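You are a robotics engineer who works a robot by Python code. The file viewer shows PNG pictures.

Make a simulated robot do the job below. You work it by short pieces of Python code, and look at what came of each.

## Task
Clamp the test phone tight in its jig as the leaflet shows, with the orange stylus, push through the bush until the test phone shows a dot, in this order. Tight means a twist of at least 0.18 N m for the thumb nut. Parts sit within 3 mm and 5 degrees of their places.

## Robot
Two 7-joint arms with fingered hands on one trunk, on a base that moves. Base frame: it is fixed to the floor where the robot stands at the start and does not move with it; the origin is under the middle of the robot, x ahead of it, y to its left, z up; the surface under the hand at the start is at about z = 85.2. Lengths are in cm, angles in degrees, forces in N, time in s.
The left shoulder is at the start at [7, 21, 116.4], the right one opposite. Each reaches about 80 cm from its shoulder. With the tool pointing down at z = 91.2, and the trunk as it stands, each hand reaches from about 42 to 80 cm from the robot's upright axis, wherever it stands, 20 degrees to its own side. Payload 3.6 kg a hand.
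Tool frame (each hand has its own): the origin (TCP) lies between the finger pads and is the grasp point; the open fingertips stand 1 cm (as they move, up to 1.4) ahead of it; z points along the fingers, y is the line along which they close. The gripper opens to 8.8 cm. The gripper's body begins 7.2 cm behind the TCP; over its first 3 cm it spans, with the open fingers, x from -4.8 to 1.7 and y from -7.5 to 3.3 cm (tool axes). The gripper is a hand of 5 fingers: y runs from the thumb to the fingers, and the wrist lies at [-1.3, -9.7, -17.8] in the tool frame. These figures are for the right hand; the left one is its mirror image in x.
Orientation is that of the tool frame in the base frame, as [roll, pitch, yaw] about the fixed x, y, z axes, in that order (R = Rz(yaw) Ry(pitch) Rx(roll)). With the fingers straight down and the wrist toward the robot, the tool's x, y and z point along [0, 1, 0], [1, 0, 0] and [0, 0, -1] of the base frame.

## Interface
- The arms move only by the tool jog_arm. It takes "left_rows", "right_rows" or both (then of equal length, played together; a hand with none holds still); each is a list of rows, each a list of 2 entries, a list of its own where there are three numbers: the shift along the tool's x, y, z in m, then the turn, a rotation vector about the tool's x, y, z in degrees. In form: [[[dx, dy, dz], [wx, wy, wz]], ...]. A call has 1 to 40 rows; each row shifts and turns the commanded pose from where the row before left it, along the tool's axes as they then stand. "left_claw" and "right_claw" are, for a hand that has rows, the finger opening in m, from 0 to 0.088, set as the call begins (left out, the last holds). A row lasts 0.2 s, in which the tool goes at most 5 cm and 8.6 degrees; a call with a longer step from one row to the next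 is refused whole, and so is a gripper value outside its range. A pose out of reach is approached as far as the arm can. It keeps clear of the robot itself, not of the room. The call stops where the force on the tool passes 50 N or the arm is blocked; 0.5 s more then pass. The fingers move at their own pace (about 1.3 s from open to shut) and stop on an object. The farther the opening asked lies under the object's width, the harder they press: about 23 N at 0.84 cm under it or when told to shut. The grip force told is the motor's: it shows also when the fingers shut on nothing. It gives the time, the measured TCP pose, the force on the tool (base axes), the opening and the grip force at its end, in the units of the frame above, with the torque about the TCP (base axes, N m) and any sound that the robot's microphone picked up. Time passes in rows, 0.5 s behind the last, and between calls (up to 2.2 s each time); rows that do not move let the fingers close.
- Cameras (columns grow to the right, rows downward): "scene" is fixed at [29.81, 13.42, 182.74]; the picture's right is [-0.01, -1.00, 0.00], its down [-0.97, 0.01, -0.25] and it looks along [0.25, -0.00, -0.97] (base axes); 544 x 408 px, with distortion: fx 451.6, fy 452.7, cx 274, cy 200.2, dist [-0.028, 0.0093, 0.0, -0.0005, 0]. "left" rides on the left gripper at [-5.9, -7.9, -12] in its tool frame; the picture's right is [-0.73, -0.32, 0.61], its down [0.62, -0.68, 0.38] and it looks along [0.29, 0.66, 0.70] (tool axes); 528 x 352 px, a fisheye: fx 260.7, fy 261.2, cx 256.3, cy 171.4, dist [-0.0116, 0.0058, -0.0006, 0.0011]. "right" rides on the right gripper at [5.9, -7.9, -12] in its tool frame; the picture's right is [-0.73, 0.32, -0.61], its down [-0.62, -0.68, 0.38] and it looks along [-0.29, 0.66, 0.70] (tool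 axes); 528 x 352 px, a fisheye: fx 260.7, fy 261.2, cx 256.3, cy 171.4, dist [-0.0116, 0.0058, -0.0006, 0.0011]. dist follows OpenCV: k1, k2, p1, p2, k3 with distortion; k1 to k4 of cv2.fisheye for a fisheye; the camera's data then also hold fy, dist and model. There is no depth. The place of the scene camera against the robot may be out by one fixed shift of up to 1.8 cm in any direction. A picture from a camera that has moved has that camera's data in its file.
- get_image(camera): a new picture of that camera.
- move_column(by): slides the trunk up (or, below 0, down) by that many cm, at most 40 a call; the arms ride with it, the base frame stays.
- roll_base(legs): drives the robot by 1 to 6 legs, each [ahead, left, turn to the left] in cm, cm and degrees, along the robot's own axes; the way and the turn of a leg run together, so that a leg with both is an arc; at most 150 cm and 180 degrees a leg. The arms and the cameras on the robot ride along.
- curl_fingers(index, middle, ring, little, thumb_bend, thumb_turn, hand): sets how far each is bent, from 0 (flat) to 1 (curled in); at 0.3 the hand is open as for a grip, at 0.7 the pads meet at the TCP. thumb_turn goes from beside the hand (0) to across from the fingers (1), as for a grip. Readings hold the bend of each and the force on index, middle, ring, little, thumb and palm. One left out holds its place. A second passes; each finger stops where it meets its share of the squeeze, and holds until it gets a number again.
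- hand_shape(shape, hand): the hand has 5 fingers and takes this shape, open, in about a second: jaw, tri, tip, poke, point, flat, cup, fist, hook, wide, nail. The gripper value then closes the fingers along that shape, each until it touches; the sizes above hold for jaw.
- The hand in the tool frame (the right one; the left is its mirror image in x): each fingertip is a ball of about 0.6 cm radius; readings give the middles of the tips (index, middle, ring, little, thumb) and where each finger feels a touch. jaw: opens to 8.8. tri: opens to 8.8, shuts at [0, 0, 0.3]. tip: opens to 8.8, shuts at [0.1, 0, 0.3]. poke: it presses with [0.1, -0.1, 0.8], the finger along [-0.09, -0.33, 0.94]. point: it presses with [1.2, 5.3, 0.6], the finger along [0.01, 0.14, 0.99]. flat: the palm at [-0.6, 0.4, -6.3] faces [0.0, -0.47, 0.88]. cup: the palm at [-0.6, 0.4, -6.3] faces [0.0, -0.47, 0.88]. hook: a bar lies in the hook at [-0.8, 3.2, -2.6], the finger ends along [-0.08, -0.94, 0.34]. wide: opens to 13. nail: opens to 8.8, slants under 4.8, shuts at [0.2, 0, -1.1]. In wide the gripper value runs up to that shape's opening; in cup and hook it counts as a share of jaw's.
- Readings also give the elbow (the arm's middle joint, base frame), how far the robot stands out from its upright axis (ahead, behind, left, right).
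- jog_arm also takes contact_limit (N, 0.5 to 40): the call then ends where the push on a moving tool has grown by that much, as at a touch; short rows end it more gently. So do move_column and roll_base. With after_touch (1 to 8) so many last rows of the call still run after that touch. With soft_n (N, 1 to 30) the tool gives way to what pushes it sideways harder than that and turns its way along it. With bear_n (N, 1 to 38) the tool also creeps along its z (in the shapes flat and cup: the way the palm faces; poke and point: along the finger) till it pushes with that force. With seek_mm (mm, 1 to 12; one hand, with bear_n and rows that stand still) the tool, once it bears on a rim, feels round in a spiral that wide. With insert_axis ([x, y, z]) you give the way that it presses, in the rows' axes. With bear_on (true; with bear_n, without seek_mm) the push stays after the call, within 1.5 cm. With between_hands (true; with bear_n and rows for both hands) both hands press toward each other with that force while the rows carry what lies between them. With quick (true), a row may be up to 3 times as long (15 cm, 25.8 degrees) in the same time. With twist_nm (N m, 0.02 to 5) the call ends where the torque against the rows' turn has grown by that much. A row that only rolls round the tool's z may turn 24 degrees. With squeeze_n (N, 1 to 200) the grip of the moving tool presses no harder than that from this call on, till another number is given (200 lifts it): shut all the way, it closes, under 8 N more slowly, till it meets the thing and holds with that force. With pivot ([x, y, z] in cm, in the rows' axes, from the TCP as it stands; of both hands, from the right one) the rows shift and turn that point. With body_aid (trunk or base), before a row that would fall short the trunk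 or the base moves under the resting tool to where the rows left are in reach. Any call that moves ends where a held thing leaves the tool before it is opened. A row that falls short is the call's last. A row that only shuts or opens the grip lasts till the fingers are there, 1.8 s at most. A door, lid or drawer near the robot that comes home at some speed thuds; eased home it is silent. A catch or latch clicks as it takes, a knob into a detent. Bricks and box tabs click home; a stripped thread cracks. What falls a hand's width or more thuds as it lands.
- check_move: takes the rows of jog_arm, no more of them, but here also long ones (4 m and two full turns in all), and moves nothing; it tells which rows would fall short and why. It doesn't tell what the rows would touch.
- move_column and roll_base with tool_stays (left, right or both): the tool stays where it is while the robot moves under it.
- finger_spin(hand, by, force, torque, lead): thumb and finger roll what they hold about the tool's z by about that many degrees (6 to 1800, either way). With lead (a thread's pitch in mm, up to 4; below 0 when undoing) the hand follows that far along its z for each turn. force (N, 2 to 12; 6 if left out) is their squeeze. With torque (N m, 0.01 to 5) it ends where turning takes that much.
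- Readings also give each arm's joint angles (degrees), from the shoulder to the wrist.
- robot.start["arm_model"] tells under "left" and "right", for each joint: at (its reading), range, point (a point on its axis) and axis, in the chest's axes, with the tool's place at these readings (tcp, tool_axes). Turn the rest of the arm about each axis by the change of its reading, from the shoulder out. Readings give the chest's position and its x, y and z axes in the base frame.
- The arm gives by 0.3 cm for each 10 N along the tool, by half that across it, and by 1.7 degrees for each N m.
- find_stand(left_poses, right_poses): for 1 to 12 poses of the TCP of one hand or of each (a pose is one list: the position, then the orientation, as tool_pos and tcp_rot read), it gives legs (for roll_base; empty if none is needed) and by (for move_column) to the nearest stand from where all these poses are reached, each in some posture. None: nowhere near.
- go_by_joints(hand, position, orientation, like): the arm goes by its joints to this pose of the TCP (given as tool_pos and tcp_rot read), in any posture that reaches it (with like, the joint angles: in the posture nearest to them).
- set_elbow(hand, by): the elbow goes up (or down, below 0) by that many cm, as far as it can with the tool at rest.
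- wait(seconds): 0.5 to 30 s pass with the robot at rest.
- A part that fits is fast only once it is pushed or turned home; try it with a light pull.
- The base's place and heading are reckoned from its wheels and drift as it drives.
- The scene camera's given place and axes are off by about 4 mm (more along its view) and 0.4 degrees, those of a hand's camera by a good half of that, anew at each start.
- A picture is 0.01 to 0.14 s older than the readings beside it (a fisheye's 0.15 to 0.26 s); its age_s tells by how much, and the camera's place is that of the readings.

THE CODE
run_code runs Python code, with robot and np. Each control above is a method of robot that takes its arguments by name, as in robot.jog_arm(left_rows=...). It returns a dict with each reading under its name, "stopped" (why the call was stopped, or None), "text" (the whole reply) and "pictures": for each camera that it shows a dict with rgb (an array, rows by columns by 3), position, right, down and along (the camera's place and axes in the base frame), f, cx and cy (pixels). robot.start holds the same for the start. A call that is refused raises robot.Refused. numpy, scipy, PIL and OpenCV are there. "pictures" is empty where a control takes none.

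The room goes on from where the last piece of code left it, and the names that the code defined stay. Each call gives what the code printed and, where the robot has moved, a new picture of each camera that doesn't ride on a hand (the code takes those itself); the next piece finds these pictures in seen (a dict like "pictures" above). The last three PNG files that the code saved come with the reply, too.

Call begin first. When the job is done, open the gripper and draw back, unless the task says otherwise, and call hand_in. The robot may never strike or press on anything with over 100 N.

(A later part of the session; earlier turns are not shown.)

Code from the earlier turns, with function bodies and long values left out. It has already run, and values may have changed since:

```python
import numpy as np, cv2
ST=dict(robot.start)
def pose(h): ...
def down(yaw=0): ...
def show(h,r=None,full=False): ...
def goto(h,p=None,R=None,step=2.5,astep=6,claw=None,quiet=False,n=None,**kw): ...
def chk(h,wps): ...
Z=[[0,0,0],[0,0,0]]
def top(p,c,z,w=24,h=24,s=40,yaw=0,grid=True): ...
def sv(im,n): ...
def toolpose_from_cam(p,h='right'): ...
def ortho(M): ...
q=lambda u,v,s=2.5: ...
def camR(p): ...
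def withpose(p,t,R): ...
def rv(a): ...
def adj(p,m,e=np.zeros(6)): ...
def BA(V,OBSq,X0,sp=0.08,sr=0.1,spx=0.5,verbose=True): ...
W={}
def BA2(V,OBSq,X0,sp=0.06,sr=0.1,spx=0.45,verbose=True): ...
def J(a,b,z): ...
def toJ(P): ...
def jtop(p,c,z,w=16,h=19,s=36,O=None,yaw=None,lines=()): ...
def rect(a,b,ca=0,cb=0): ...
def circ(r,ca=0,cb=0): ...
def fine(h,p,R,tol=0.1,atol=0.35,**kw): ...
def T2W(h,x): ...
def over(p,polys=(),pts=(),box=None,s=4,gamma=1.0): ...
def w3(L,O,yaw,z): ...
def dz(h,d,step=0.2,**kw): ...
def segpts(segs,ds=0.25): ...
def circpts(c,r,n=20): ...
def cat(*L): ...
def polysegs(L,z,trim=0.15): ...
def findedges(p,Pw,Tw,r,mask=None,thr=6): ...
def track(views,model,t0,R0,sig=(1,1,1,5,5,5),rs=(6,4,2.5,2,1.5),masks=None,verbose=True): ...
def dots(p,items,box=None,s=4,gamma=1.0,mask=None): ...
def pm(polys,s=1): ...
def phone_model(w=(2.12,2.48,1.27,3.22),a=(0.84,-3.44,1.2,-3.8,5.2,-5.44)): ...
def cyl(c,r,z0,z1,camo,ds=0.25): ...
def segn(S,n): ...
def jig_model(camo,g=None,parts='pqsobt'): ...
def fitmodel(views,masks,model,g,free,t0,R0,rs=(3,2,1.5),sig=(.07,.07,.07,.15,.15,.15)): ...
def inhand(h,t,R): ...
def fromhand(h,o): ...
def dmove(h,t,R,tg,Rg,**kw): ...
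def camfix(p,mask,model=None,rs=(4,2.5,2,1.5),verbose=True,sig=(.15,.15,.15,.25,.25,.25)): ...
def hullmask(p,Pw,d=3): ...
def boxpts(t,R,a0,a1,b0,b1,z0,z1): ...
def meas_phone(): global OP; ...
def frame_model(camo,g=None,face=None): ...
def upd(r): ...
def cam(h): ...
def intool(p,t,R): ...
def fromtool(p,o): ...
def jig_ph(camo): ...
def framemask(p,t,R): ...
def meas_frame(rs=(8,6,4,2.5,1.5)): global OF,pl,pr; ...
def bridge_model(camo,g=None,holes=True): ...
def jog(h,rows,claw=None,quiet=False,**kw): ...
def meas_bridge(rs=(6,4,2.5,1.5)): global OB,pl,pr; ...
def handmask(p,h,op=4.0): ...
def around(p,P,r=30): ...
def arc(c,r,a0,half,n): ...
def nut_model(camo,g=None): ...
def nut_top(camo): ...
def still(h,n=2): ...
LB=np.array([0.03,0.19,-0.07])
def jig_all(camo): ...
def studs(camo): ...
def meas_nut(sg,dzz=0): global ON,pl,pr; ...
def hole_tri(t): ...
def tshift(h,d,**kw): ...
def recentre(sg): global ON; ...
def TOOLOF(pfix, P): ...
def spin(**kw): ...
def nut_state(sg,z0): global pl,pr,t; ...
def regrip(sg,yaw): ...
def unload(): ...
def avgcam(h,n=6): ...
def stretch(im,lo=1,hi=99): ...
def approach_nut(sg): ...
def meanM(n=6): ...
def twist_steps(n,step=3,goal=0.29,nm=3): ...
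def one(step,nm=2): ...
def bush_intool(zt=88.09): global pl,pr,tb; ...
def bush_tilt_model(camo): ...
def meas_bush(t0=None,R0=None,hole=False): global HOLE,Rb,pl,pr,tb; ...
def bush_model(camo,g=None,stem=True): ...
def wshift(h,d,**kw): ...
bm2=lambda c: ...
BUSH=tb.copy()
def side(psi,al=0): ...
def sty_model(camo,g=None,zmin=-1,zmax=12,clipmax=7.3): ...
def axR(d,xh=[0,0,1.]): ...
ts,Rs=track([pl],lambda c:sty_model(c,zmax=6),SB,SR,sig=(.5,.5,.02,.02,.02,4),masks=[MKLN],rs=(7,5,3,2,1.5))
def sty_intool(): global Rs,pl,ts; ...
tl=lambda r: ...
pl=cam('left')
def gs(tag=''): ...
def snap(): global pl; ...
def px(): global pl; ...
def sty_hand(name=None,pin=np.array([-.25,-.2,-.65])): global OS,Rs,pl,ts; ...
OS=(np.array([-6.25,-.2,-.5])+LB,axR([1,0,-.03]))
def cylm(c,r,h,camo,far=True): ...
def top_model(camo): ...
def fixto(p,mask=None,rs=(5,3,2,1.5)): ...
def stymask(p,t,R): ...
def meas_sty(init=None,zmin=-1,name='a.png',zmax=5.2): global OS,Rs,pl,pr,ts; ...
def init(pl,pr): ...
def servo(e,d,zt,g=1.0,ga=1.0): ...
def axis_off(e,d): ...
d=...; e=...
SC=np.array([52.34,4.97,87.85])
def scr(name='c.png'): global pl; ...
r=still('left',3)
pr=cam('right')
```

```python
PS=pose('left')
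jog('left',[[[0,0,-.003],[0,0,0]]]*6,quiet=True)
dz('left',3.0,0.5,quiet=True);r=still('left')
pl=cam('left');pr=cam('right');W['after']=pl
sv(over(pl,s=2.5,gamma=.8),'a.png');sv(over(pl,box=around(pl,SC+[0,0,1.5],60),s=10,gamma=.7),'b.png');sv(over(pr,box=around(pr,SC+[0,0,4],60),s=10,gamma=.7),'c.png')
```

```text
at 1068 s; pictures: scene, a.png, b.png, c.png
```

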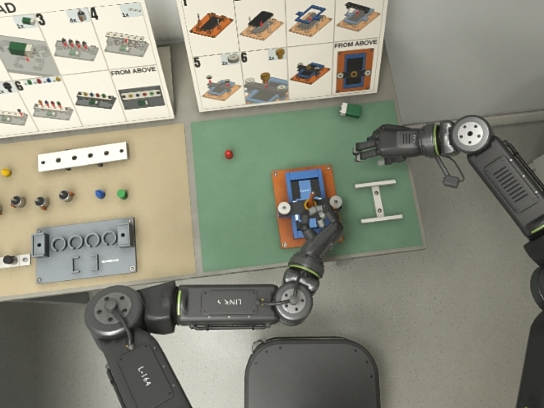

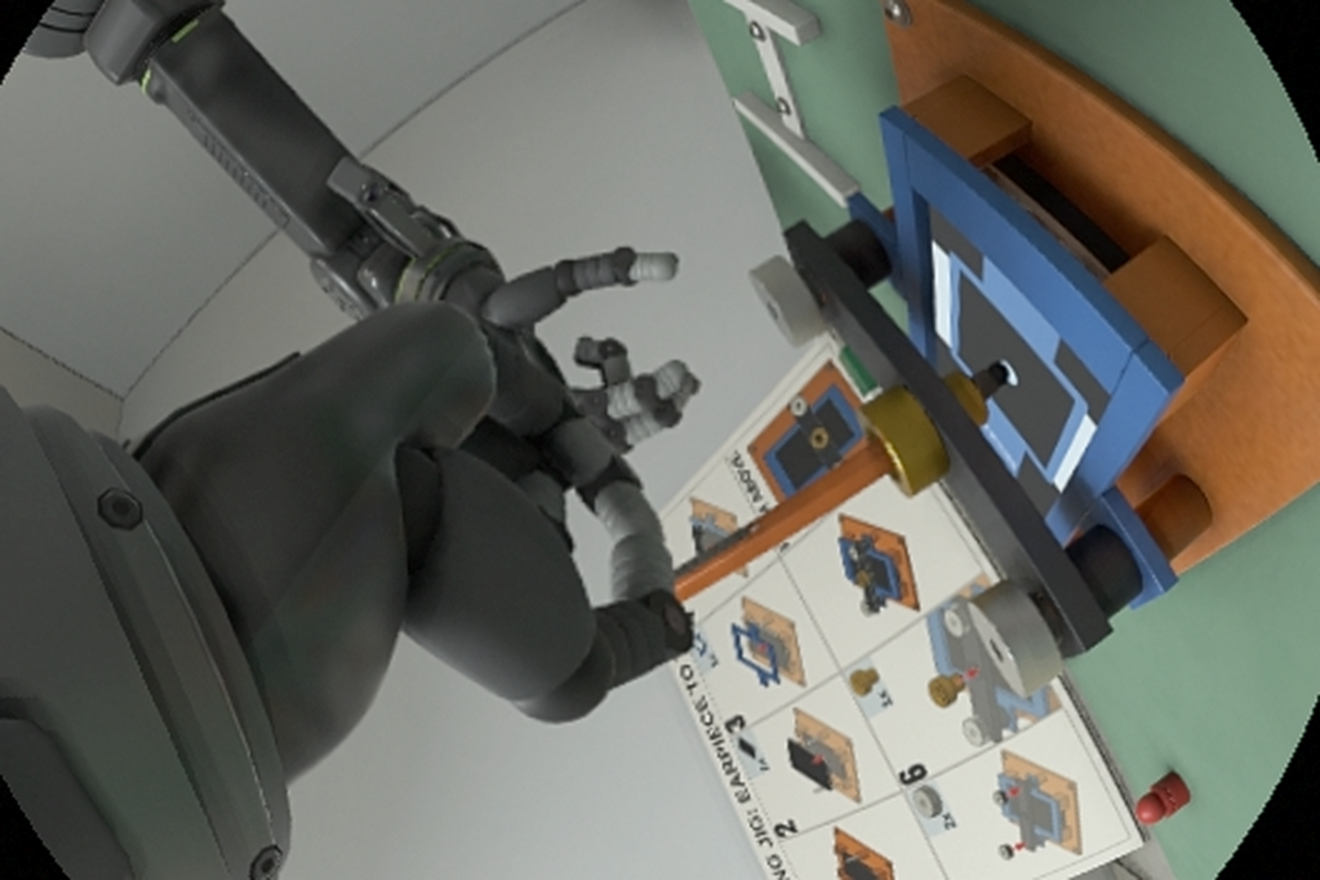

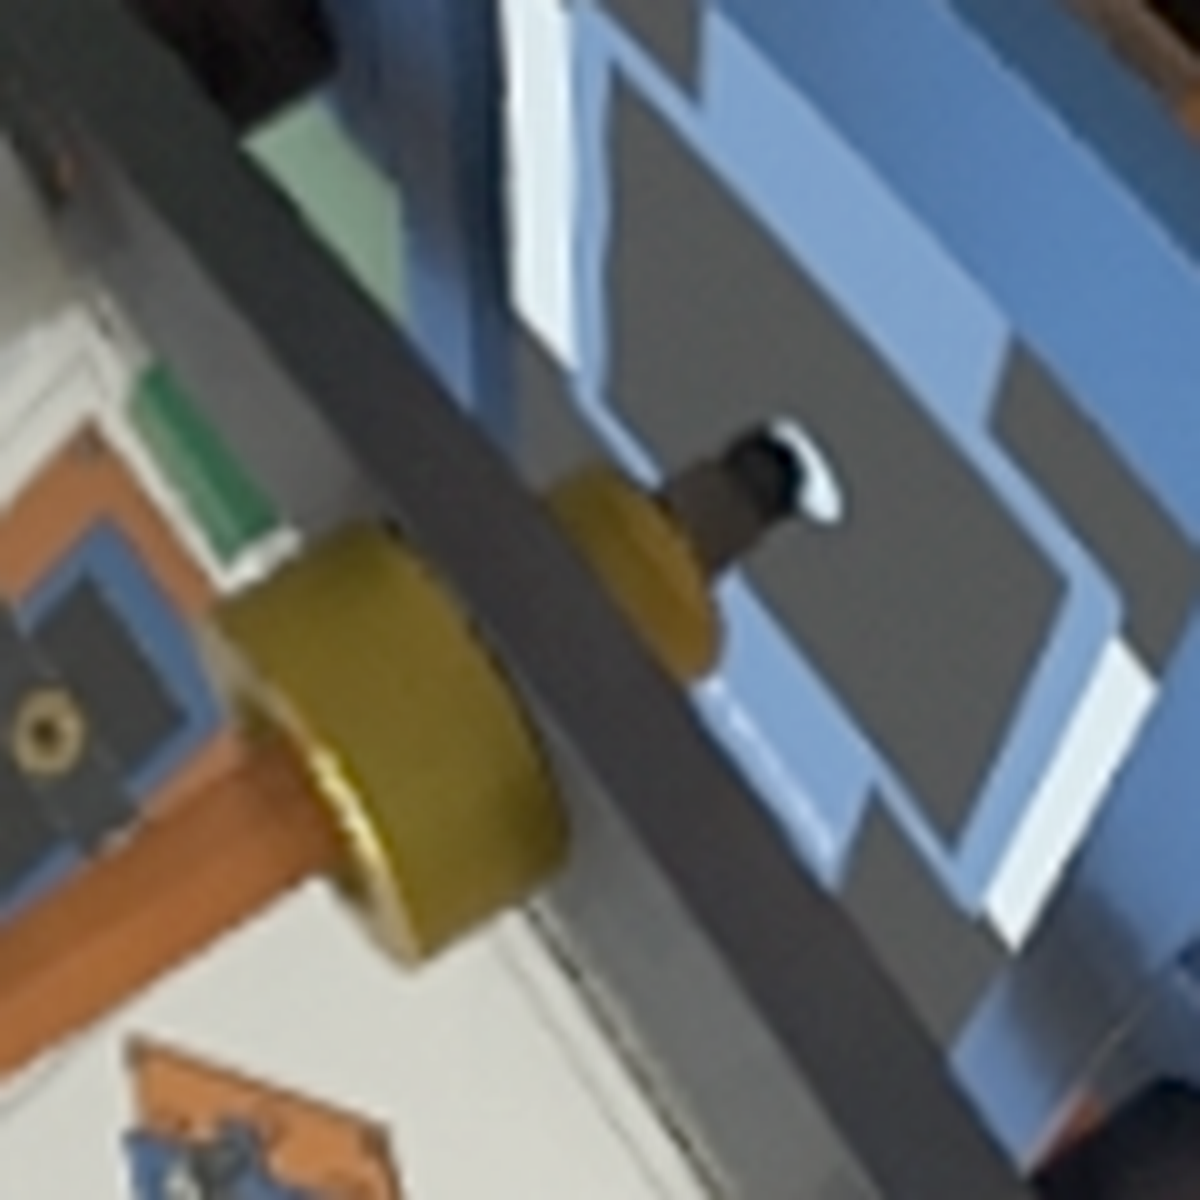

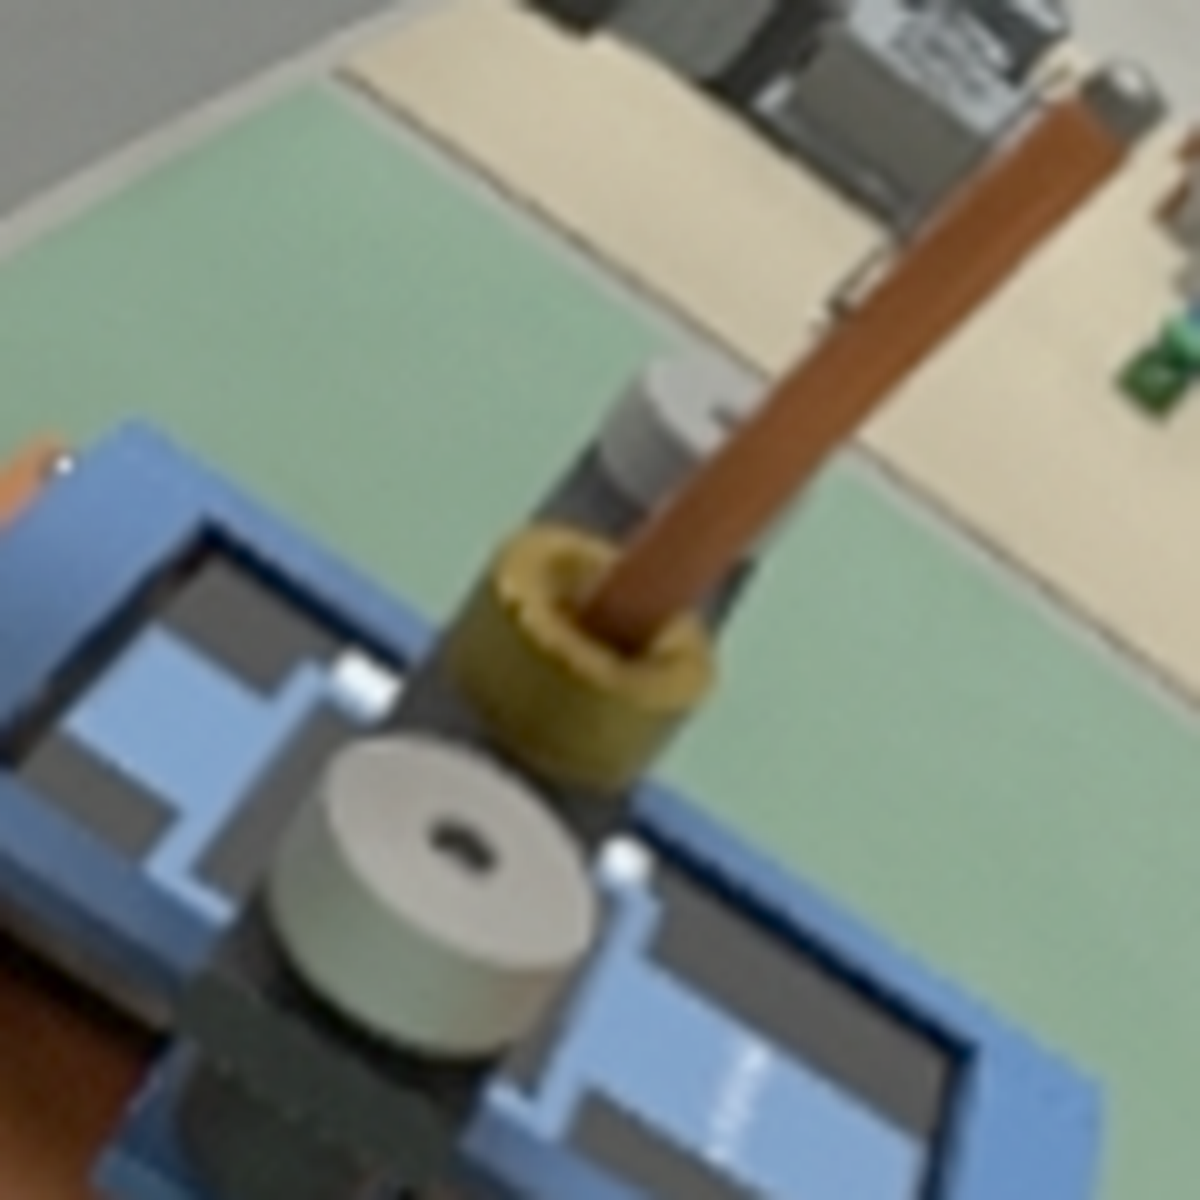

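```python
jog('left',[[[0,0,-.005],[0,0,0]]]*4,quiet=True)
r=upd(robot.hand_shape(shape='tri',hand='left'))
jog('left',[Z]*6,claw=0.03,quiet=True);print(ST['left_fingertips'])
fine('left',np.array([49.6,4.2,96.5]),side(15,0),step=.5,astep=3,contact_limit=3);still('left')
MKT3=pm([[(0,0),(200,115),(250,150),(275,185),(272,215),(262,240),(292,240),(292,272),(230,300),(120,352),(0,352)]],1)
def meas_free(name='a.png',mk=None,zr=None):
    global pl,pr,ts,Rs,OS
    mk=MKT3 if mk is None else mk
    o=cam('left');pr0=cam('right');t,R=ts,Rs
    pl,e1=fixto(o,mk|stymask(o,t,R));pr,e2=fixto(pr0,stymask(pr0,t,R))
    dR=camR(pl)@camR(o).T
    def mod(c):
        P,T=sty_model(c);zz=P[:,2]+ts[2];k=(zz>BUSH[2]+.3)&(P[:,2]<10.2)
        if (R.T@np.array([0,0,0]))[0]==0 and abs(c[2])<7: k|=zz<88.85
        return P[k],T[k]
    ts,Rs=track([pl,pr],mod,t,R,sig=(.15,.15,.1,3,3,.1),masks=[mk,None],rs=(4,3,2,1.5),verbose=False)
    OS=intool(o,o['position']+dR.T@(ts-pl['position']),dR.T@Rs)
    d=Rs[:,2];a=OS[0]-LB;dt=OS[1][:,2];s=-a[0]/dt[0]
    print('camfix',e1,e2,'| ball-bush',ts-BUSH,'lean deg',np.degrees(d[:2]),'| in tool dir',dt,'s %.2f'%s,'at x=0',a+s*dt)
    sv(np.hstack([dots(p,[(sty_model,ts,Rs),(top_model,BUSH,np.eye(3))],box=around(p,BUSH+[0,0,1.5],k),s=400/k,gamma=.7) for p,k in ((pl,110),(pr,66))]),name)
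    return a+s*dt,dt,s
ts=BUSH+[-0.1,0,-3.69];Rs=axR([0.045,0,1],[1,0,0])
c,dt,s=meas_free()
```

```text
[[-0.69, 2.07, 0.42], [0.67, 2.06, 0.32], [2.12, -0.58, -4.66], [2.97, -0.75, -5.21], [0.04, -2.23, 0.29]]
left pos [49.64, 4.16, 96.54] rot [99.2, -89.9, 95.9] F [-0.5, -1.0, 0.6] M [0.02, -0.01, -0.01] open 2.95 gf 0.0 ff [0.0, 0.0, 0.0, 0.0, 0.1, 0.0] j [56.2, 38.6, -96.1, 127.4, -39.6, -70.0, 4.9]
   > left joints allow a turn about the tool's z of: [30.0, -120.0]
camfix [-0.17 -0.09 -0.02] [-0.03  0.07  0.13] | ball-bush [-0.08  0.02 -3.68] lean deg [4.54 0.53] | in tool dir [1.   0.01 0.08] s 8.46 at x=0 [ 0.   -0.07  3.54]
at 1074 s; pictures: scene, a.png
```

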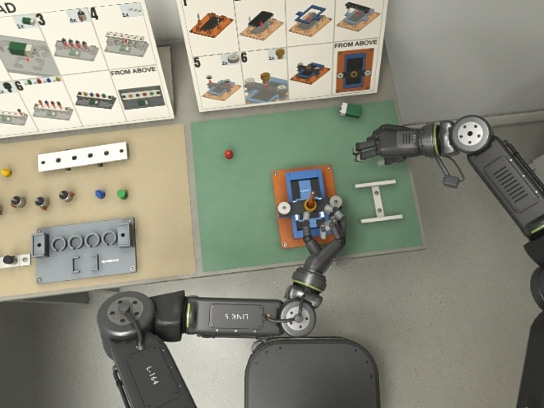

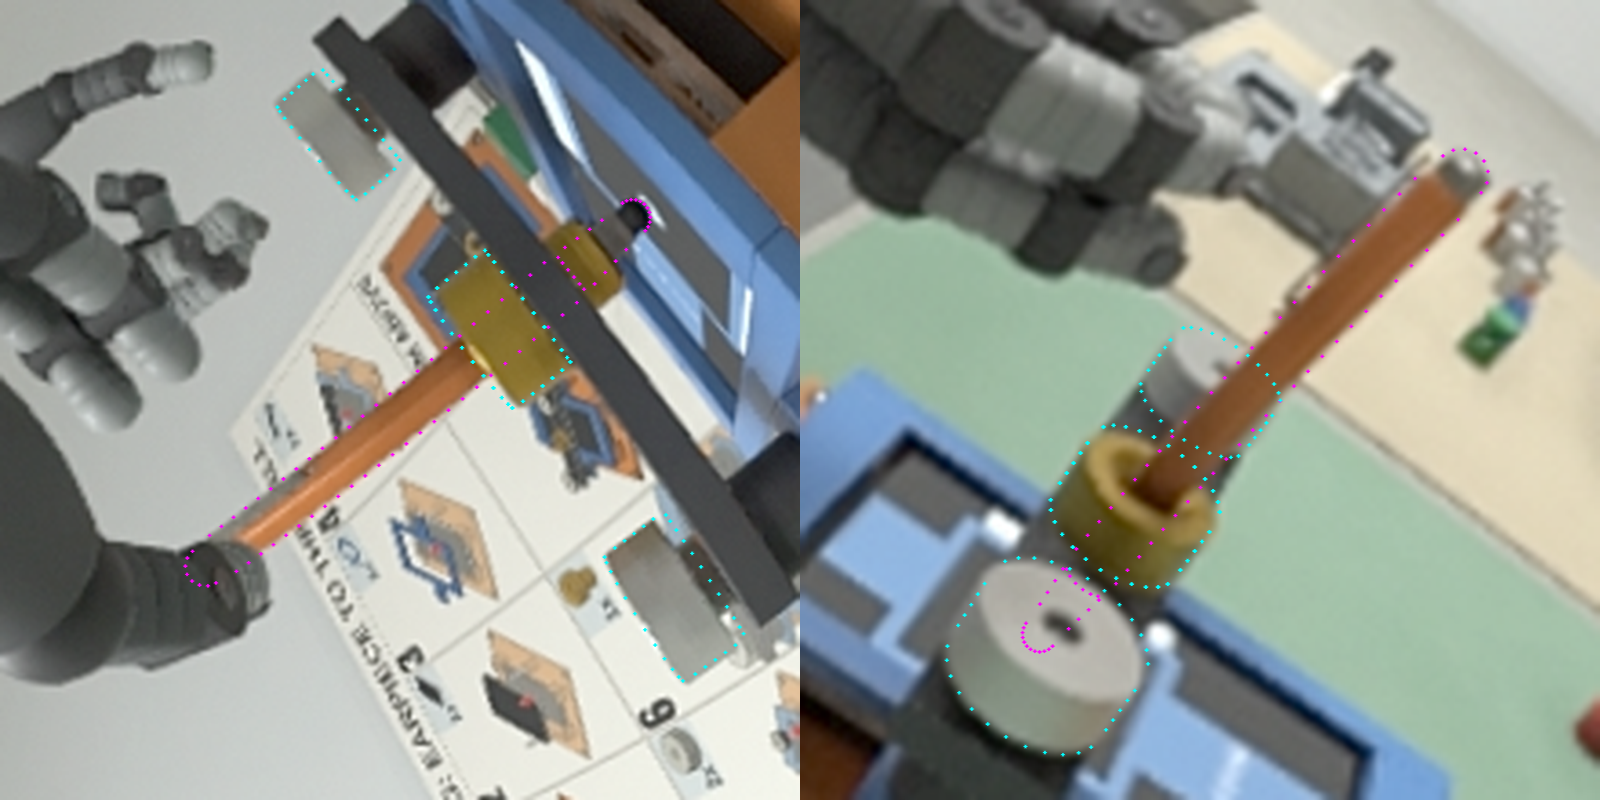

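```python
def toward(c,dt,s,st=7.0,zt=0.25,g=1.0):
    q=c+dt*(st-s)-np.array([0,-0.08,zt]);n=max(2,int(np.ceil(np.linalg.norm(q)/.3)))
    r=jog('left',[[(q*g/100/n).tolist(),[0,0,0]]]*n,quiet=True,contact_limit=2);still('left');return r
toward(c,dt,s,zt=0.9);c,dt,s=meas_free()
for i in range(3):
    toward(c,dt,s,g=.85);c,dt,s=meas_free()
    if abs(c[2]-0.25)<0.08 and abs(c[1]+.08)<0.12:break
show('left',still('left'))
sv(over(pr,box=around(pr,BUSH+[0,0,3.2],35),s=14,gamma=.7),'b.png')
```

```text
camfix [-0.13  0.04  0.04] [-0.01  0.09  0.08] | ball-bush [-0.1  -0.01 -3.63] lean deg [4.65 0.22] | in tool dir [1.   0.01 0.08] s 6.99 at x=0 [0.  0.  0.7]
camfix [-0.3   0.02 -0.03] [-0.01  0.08  0.05] | ball-bush [-0.08  0.   -3.65] lean deg [4.59 0.18] | in tool dir [1.   0.01 0.08] s 7.04 at x=0 [ 0.   -0.09  0.43]
camfix [-0.14 -0.09 -0.04] [-0.02  0.09  0.07] | ball-bush [-0.18  0.02 -3.61] lean deg [5.18 0.09] | in tool dir [1.   0.02 0.09] s 6.93 at x=0 [ 0.   -0.16  0.2 ]
left pos [52.6, 4.93, 95.02] rot [-121.0, -90.0, -43.9] F [0.0, 0.3, -0.1] M [0.0, 0.0, 0.0] open 2.95 gf 0.1 ff [0.0, 0.0, 0.0, 0.0, 0.1, 0.0] j [56.2, 38.9, -95.0, 121.0, -40.4, -64.1, 8.8]
   > left joints allow a turn about the tool's z of: [50.0, -120.0]
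at 1080 s; pictures: scene, a.png, b.png
```

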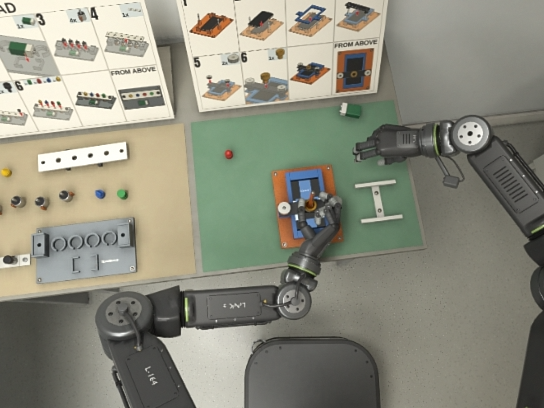

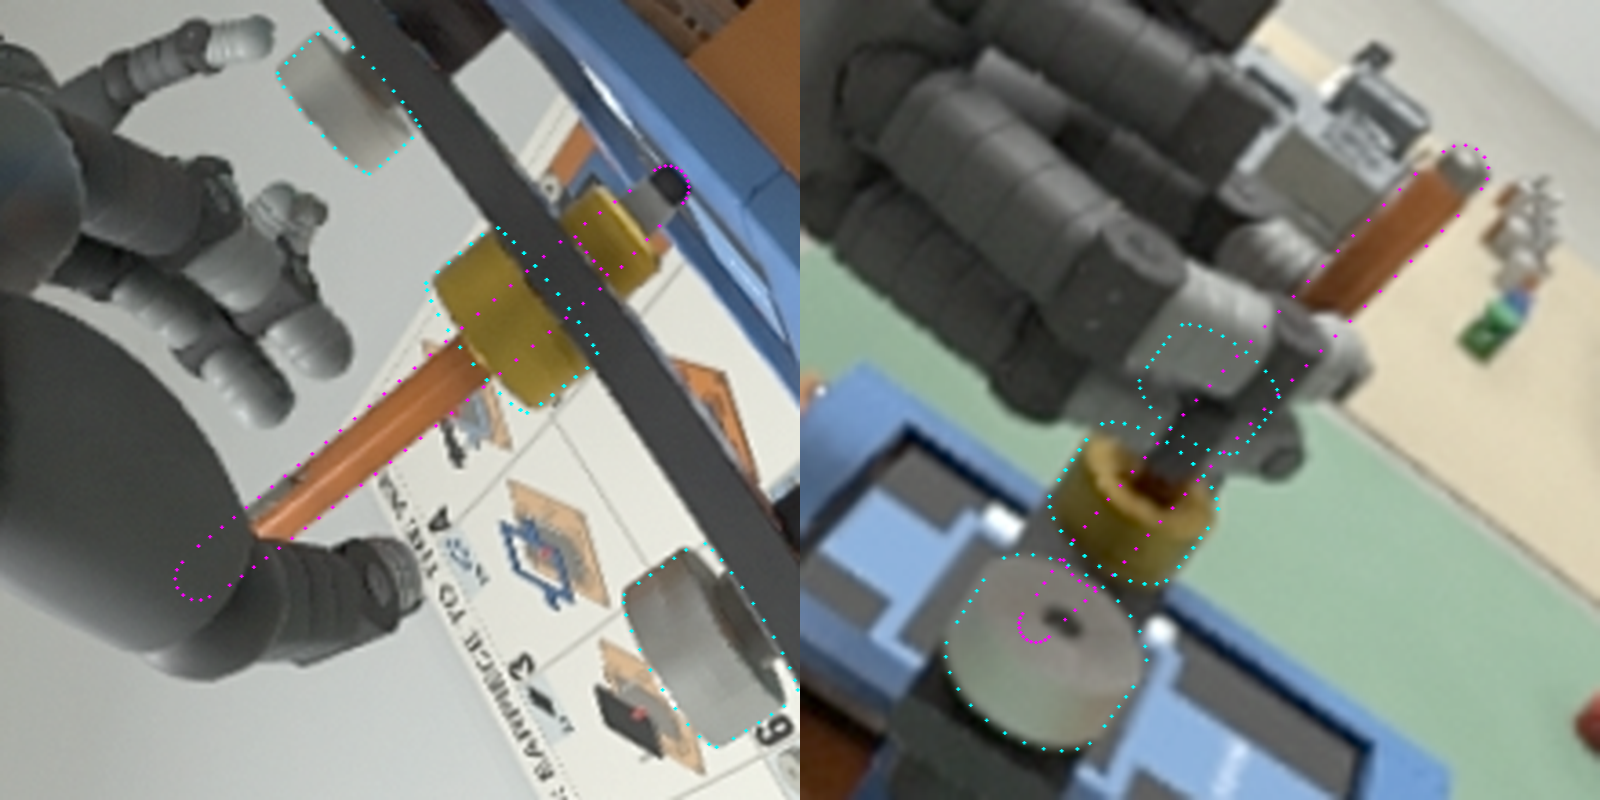

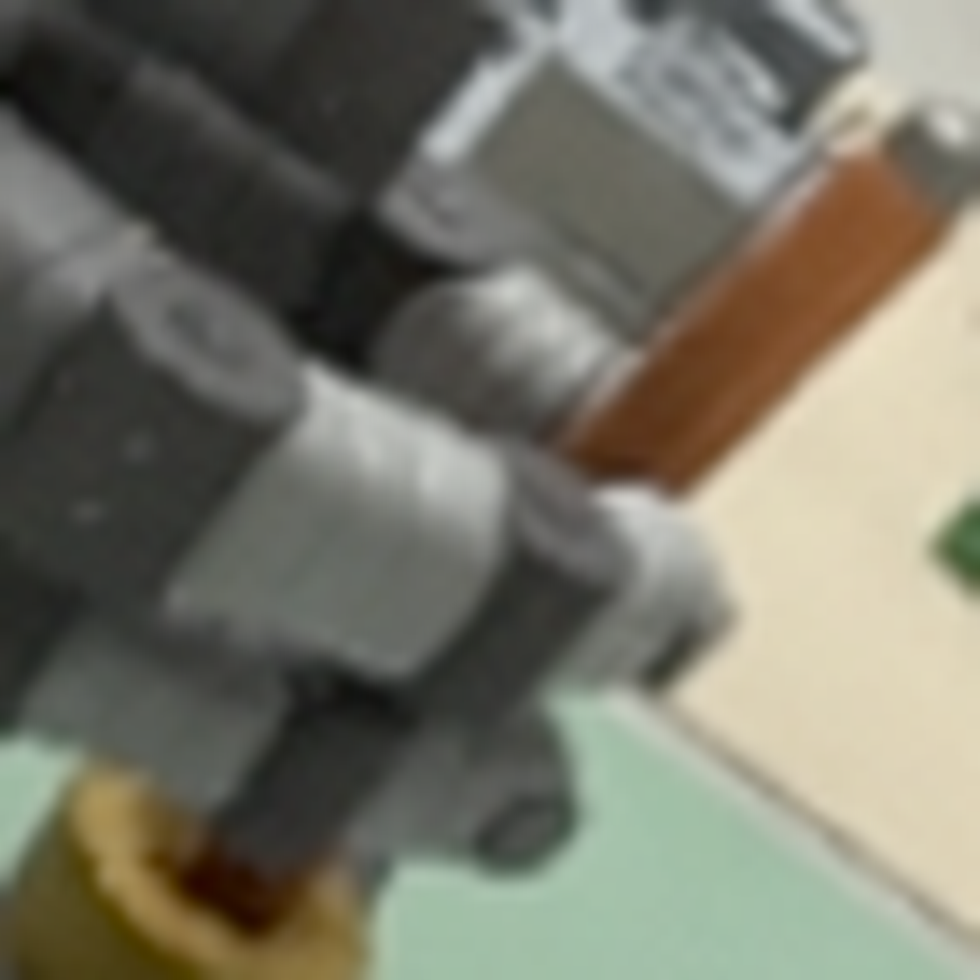

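```python
def gs3(tag=''):
    ft=np.array(ST['left_fingertips']);print(tag,'open',ST['left_opening'],'gf',ST['left_gripper_force'],'ff',ST['left_finger forces'],'tips',ft[0],ft[1],ft[4],'F',ST['left_contact_force'])
r=jog('left',[Z]*3,claw=0.016,quiet=True);gs3()
r=jog('left',[Z]*7,claw=0.0,squeeze_n=6,quiet=True);gs3();print(tl(r),ST['left_mean force'])
MKT4=pm([[(0,0),(200,115),(250,150),(282,195),(275,215),(262,228),(285,232),(287,262),(230,292),(120,352),(0,352)]],1)
c,dt,s=meas_free(mk=MKT4)
r=still('left',5);gs3();print(tl(r),ST['left_mean force'])
```

```text
open 1.5 gf 0.1 ff [0.0, 0.0, 0.0, 0.0, 0.1, 0.1] tips [-0.75  1.42  0.31] [0.69 1.45 0.48] [ 0.01 -1.35  0.32] F [0.0, -0.6, -0.3]
 open 0.54 gf 5.3 ff [2.6, 3.8, 0.1, 0.0, 5.9, 0.0] tips [-0.68  0.79  0.28] [0.83 0.79 0.33] [ 0.   -1.05  0.19] F [0.2, 0.5, 0.6]
['left_touch: [[-0.68, 0.4, 0.18], [0.82, 0.42, 0.28], -, -, [-0.07, -0.7, 0.04]]'] [-0.16, 0.25, 0.18]
camfix [-0.19 -0.11 -0.05] [-0.    0.05  0.05] | ball-bush [-0.18 -0.04 -3.61] lean deg [4.56 0.33] | in tool dir [1.   0.01 0.08] s 6.91 at x=0 [ 0.   -0.14  0.05]
 open 0.58 gf 5.6 ff [2.5, 3.7, 0.1, 0.1, 5.8, 0.0] tips [-0.68  0.79  0.28] [0.83 0.79 0.33] [ 0.   -1.05  0.19] F [0.0, 0.1, 0.1]
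['left_touch: [[-0.68, 0.37, 0.24], [0.83, 0.39, 0.4], -, -, [-0.01, -0.54, 0.11]]'] [-0.15, 0.48, -0.07]
at 1085 s; pictures: scene, a.png
```

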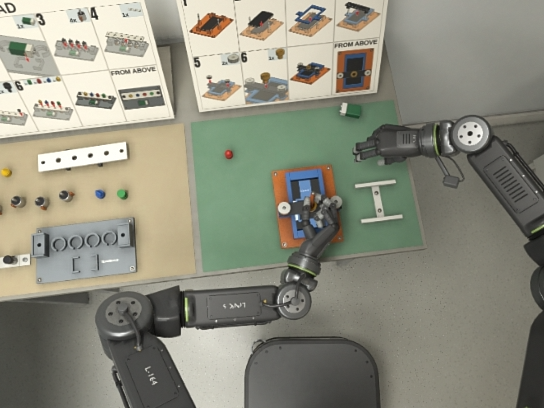

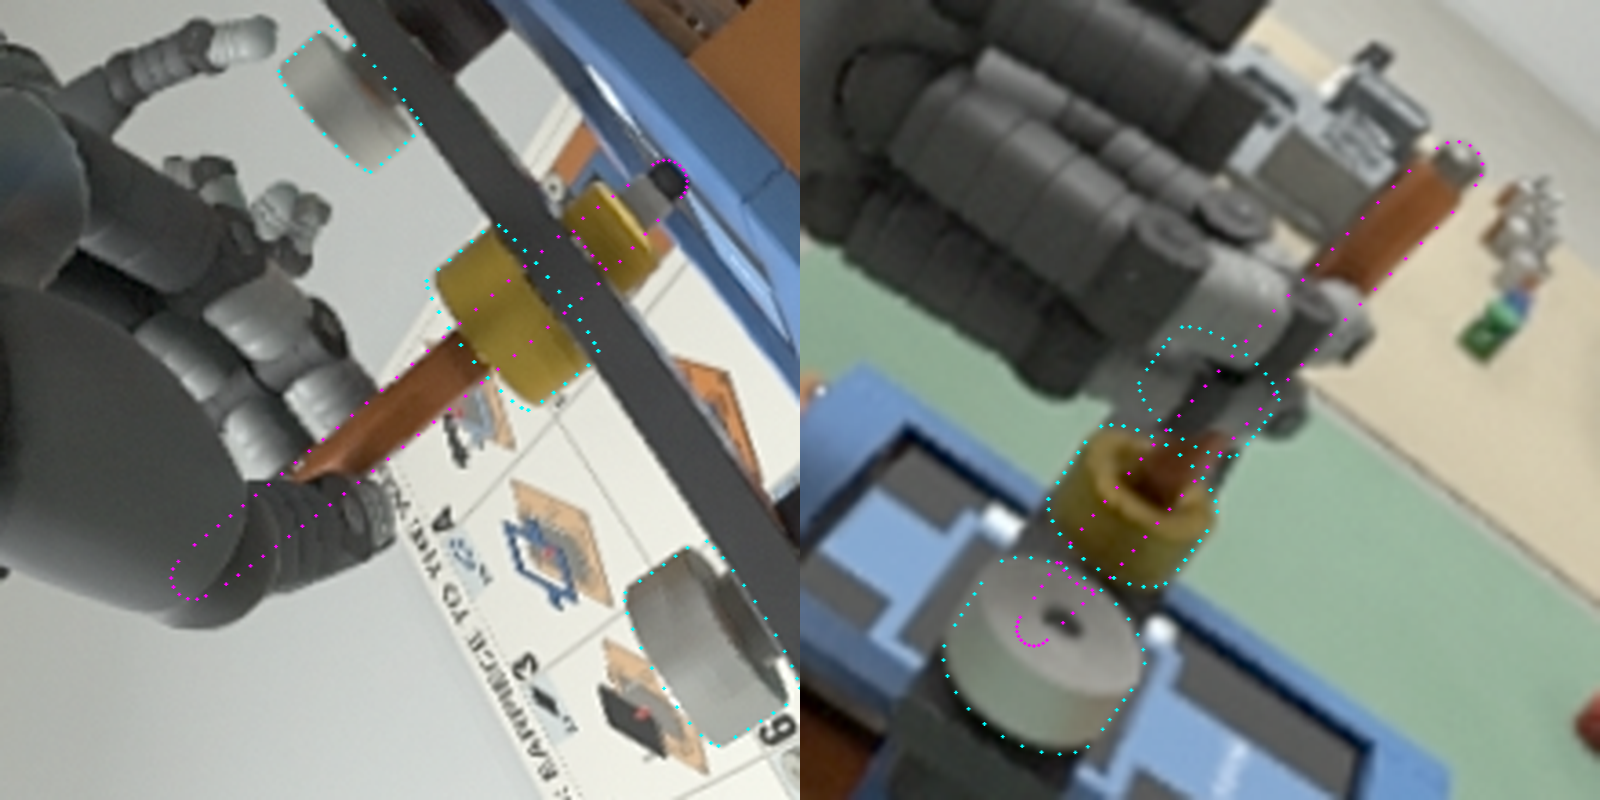

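```python
DT=dt.copy()
r=jog('left',[[(DT*.0015).tolist(),[0,0,0]]]*6,contact_limit=3);r=still('left',5);gs3();print(tl(r),ST['left_mean force'])
if not r['stopped']:
    r=jog('left',[[(DT*.0025).tolist(),[0,0,0]]]*16,contact_limit=3);r=still('left',3);gs3();print(tl(r),ST['left_mean force'])
pl=cam('left');pr=cam('right')
sv(over(pl,s=2.5,gamma=.8),'a.png');sv(over(pl,box=around(pl,SC+[0,0,1.5],60),s=10,gamma=.7),'b.png');sv(over(pr,box=around(pr,SC+[0,0,4],60),s=10,gamma=.7),'c.png')
```

```text
left pos [52.53, 4.87, 95.87] rot [-121.0, -90.0, -43.9] F [-0.2, 0.5, -0.7] M [0.0, 0.03, 0.02] open 0.3 gf 6.0 ff [1.8, 4.1, 0.0, 0.0, 5.7, 0.0] j [56.9, 39.2, -94.4, 122.1, -38.9, -64.3, 7.7]
   > left joints allow a turn about the tool's z of: [130.0, -120.0]
 open 0.3 gf 6.1 ff [1.9, 4.1, 0.0, 0.0, 5.6, 0.0] tips [-0.73  0.66  0.35] [0.71 0.73 0.33] [ 0.   -0.98  0.32] F [0.0, 0.5, 0.2]
['left_touch: [[-0.67, 0.36, 0.14], [0.66, 0.27, 0.29], -, -, [0.02, -0.62, 0.16]]'] [0.11, 0.1, -0.12]
left pos [53.0, 5.05, 100.0] rot [-121.0, -90.0, -43.9] F [-0.2, -0.1, -0.6] M [0.02, -0.01, 0.03] open 0.36 gf 6.5 ff [1.9, 3.6, 0.0, 0.0, 5.5, 0.1] j [62.1, 40.3, -92.5, 126.6, -31.1, -65.8, 3.7]
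   > left joints allow a turn about the tool's z of: [130.0, -130.0]
 open 0.32 gf 6.4 ff [2.1, 3.8, 0.0, 0.0, 5.7, 0.0] tips [-0.69  0.8   0.29] [0.71 0.73 0.33] [ 0.   -0.98  0.32] F [0.1, -0.9, -0.4]
['left_touch: [[-0.67, 0.4, 0.23], [0.67, 0.27, 0.38], -, -, [-0.01, -0.6, 0.18]]'] [0.01, 0.09, -0.1]
at 1092 s; pictures: scene, a.png, b.png, c.png
```

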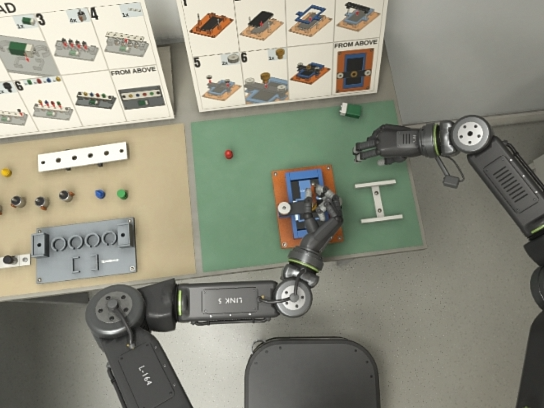

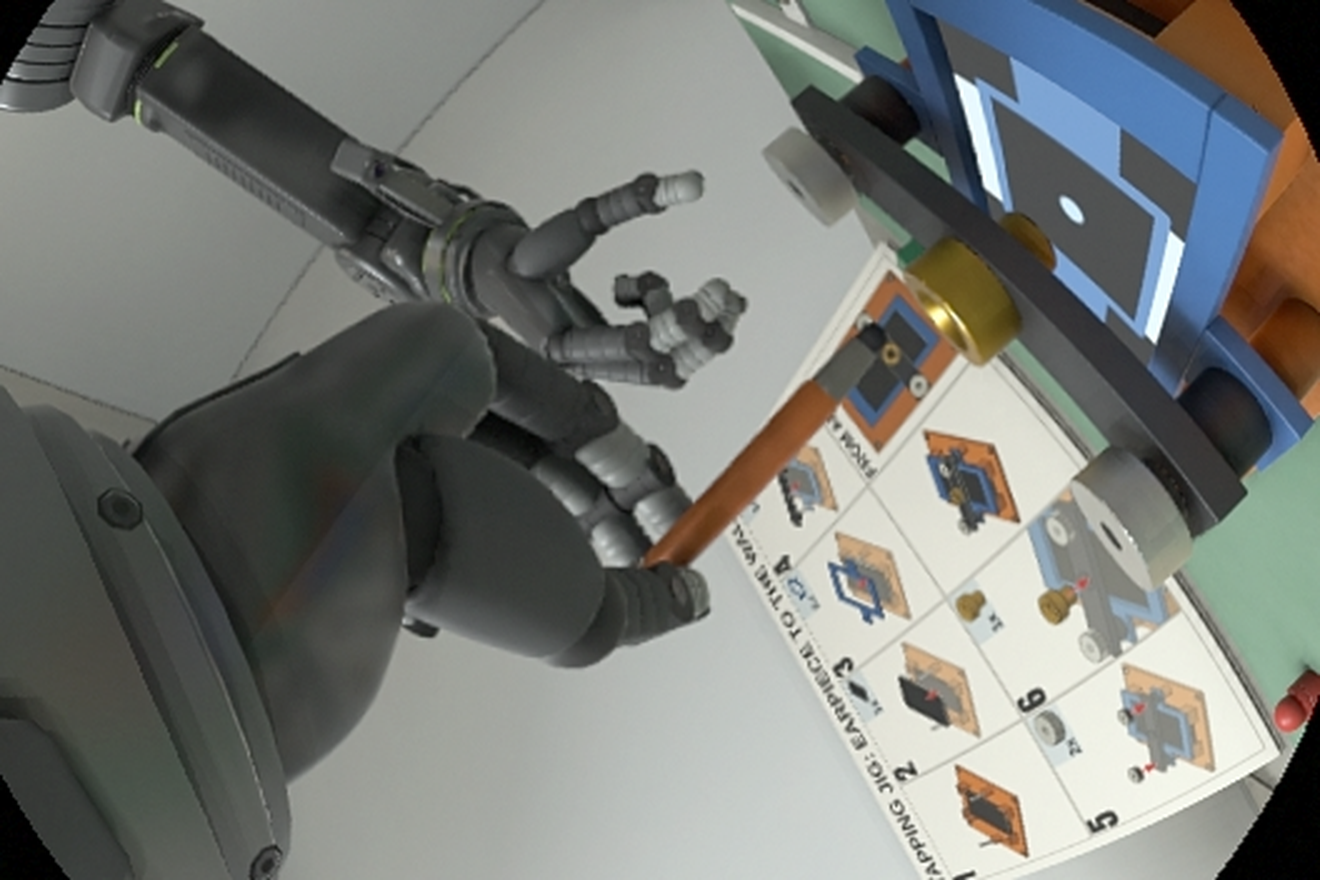

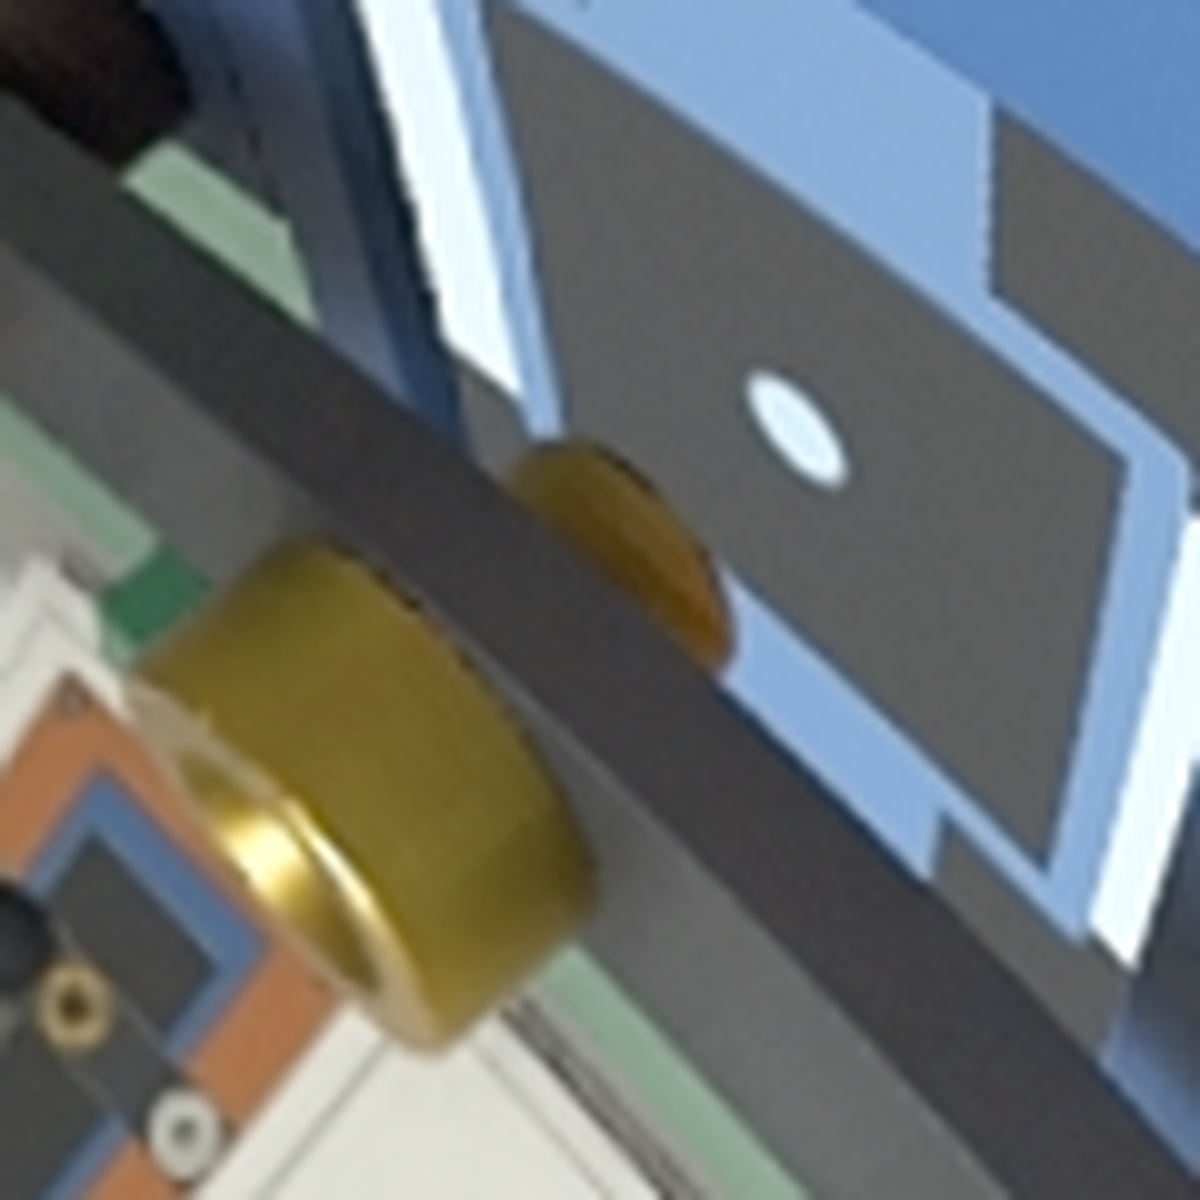

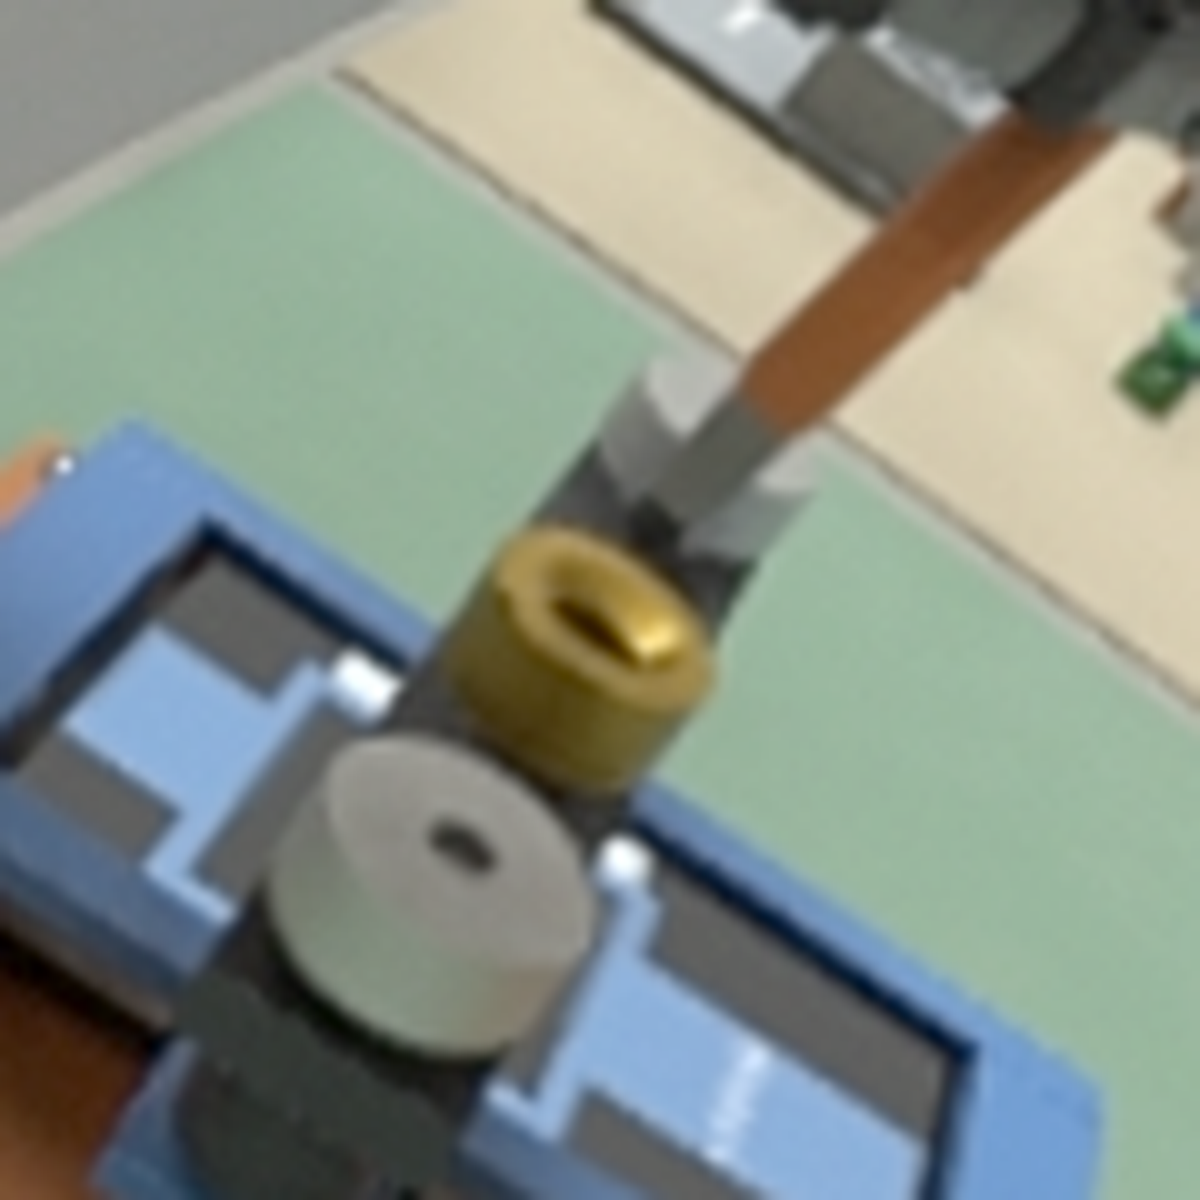

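```python
goto('left',[53,5,101],side(15,0),step=.5,quiet=True)
goto('left',[49,22,101],side(-10,0),step=1.2,astep=3,quiet=True)
goto('left',[49,22,95.5],side(-10,0),step=.8,quiet=True);r=still('left');gs3();print(tl(r))
for y in (10,25,40):
    r=chk('right',[([58,-4,99],down(60)),([52.3,5,98],down(y)),([52.3,5,91.6],down(y))])
    if 'every row' in r['text']:break
YR=y;print(y)
if 'every row' in r['text']:
    goto('right',[58,-4,99],down(60),step=1.5,quiet=True)
    goto('right',[52.3,5,98],down(y),step=1.5,quiet=True,claw=0.04)
    fine('right',np.array([BUSH[0],BUSH[1],94.0]),down(y),step=.8,contact_limit=3);still('right')
pl=cam('left');pr=cam('right')
sv(over(pl,pts=[BUSH],s=2.5,gamma=.8),'a.png');sv(over(pr,pts=[BUSH],s=2.5,gamma=.8),'b.png')
```

```text
open 0.52 gf 5.7 ff [1.7, 3.5, 0.0, 0.0, 5.3, 0.0] tips [-0.69  0.8   0.29] [0.71 0.57 0.29] [-0.13 -1.02  0.18] F [-0.1, -0.3, -0.3]
['left_touch: [[-0.73, 0.49, 0.04], [0.53, 0.21, 0.28], -, -, [-0.08, -0.47, 0.17]]']
every row is in reach
right fingertips at the last pose, as now bent (base frame): [[54.8, 6.1, 91.2], [55.1, 4.6, 91.3], [52.0, 2.8, 96.2], [52.1, 1.8, 96.8], [49.5, 4.5, 91.3]]
10
right pos [52.38, 5.01, 94.08] rot [179.6, -0.1, 99.9] F [0.0, -0.1, 0.0] M [0.0, 0.0, 0.01] open 4.07 gf 0.0 ff [0.1, 0.1, 0.1, 0.0, 0.0, 0.0] j [106.6, 10.8, -116.8, 100.9, 60.7, -60.0, 93.9]
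   > right joints allow a turn about the tool's z of: [70.0, -40.0]
at 1109 s; pictures: scene, a.png, b.png
```

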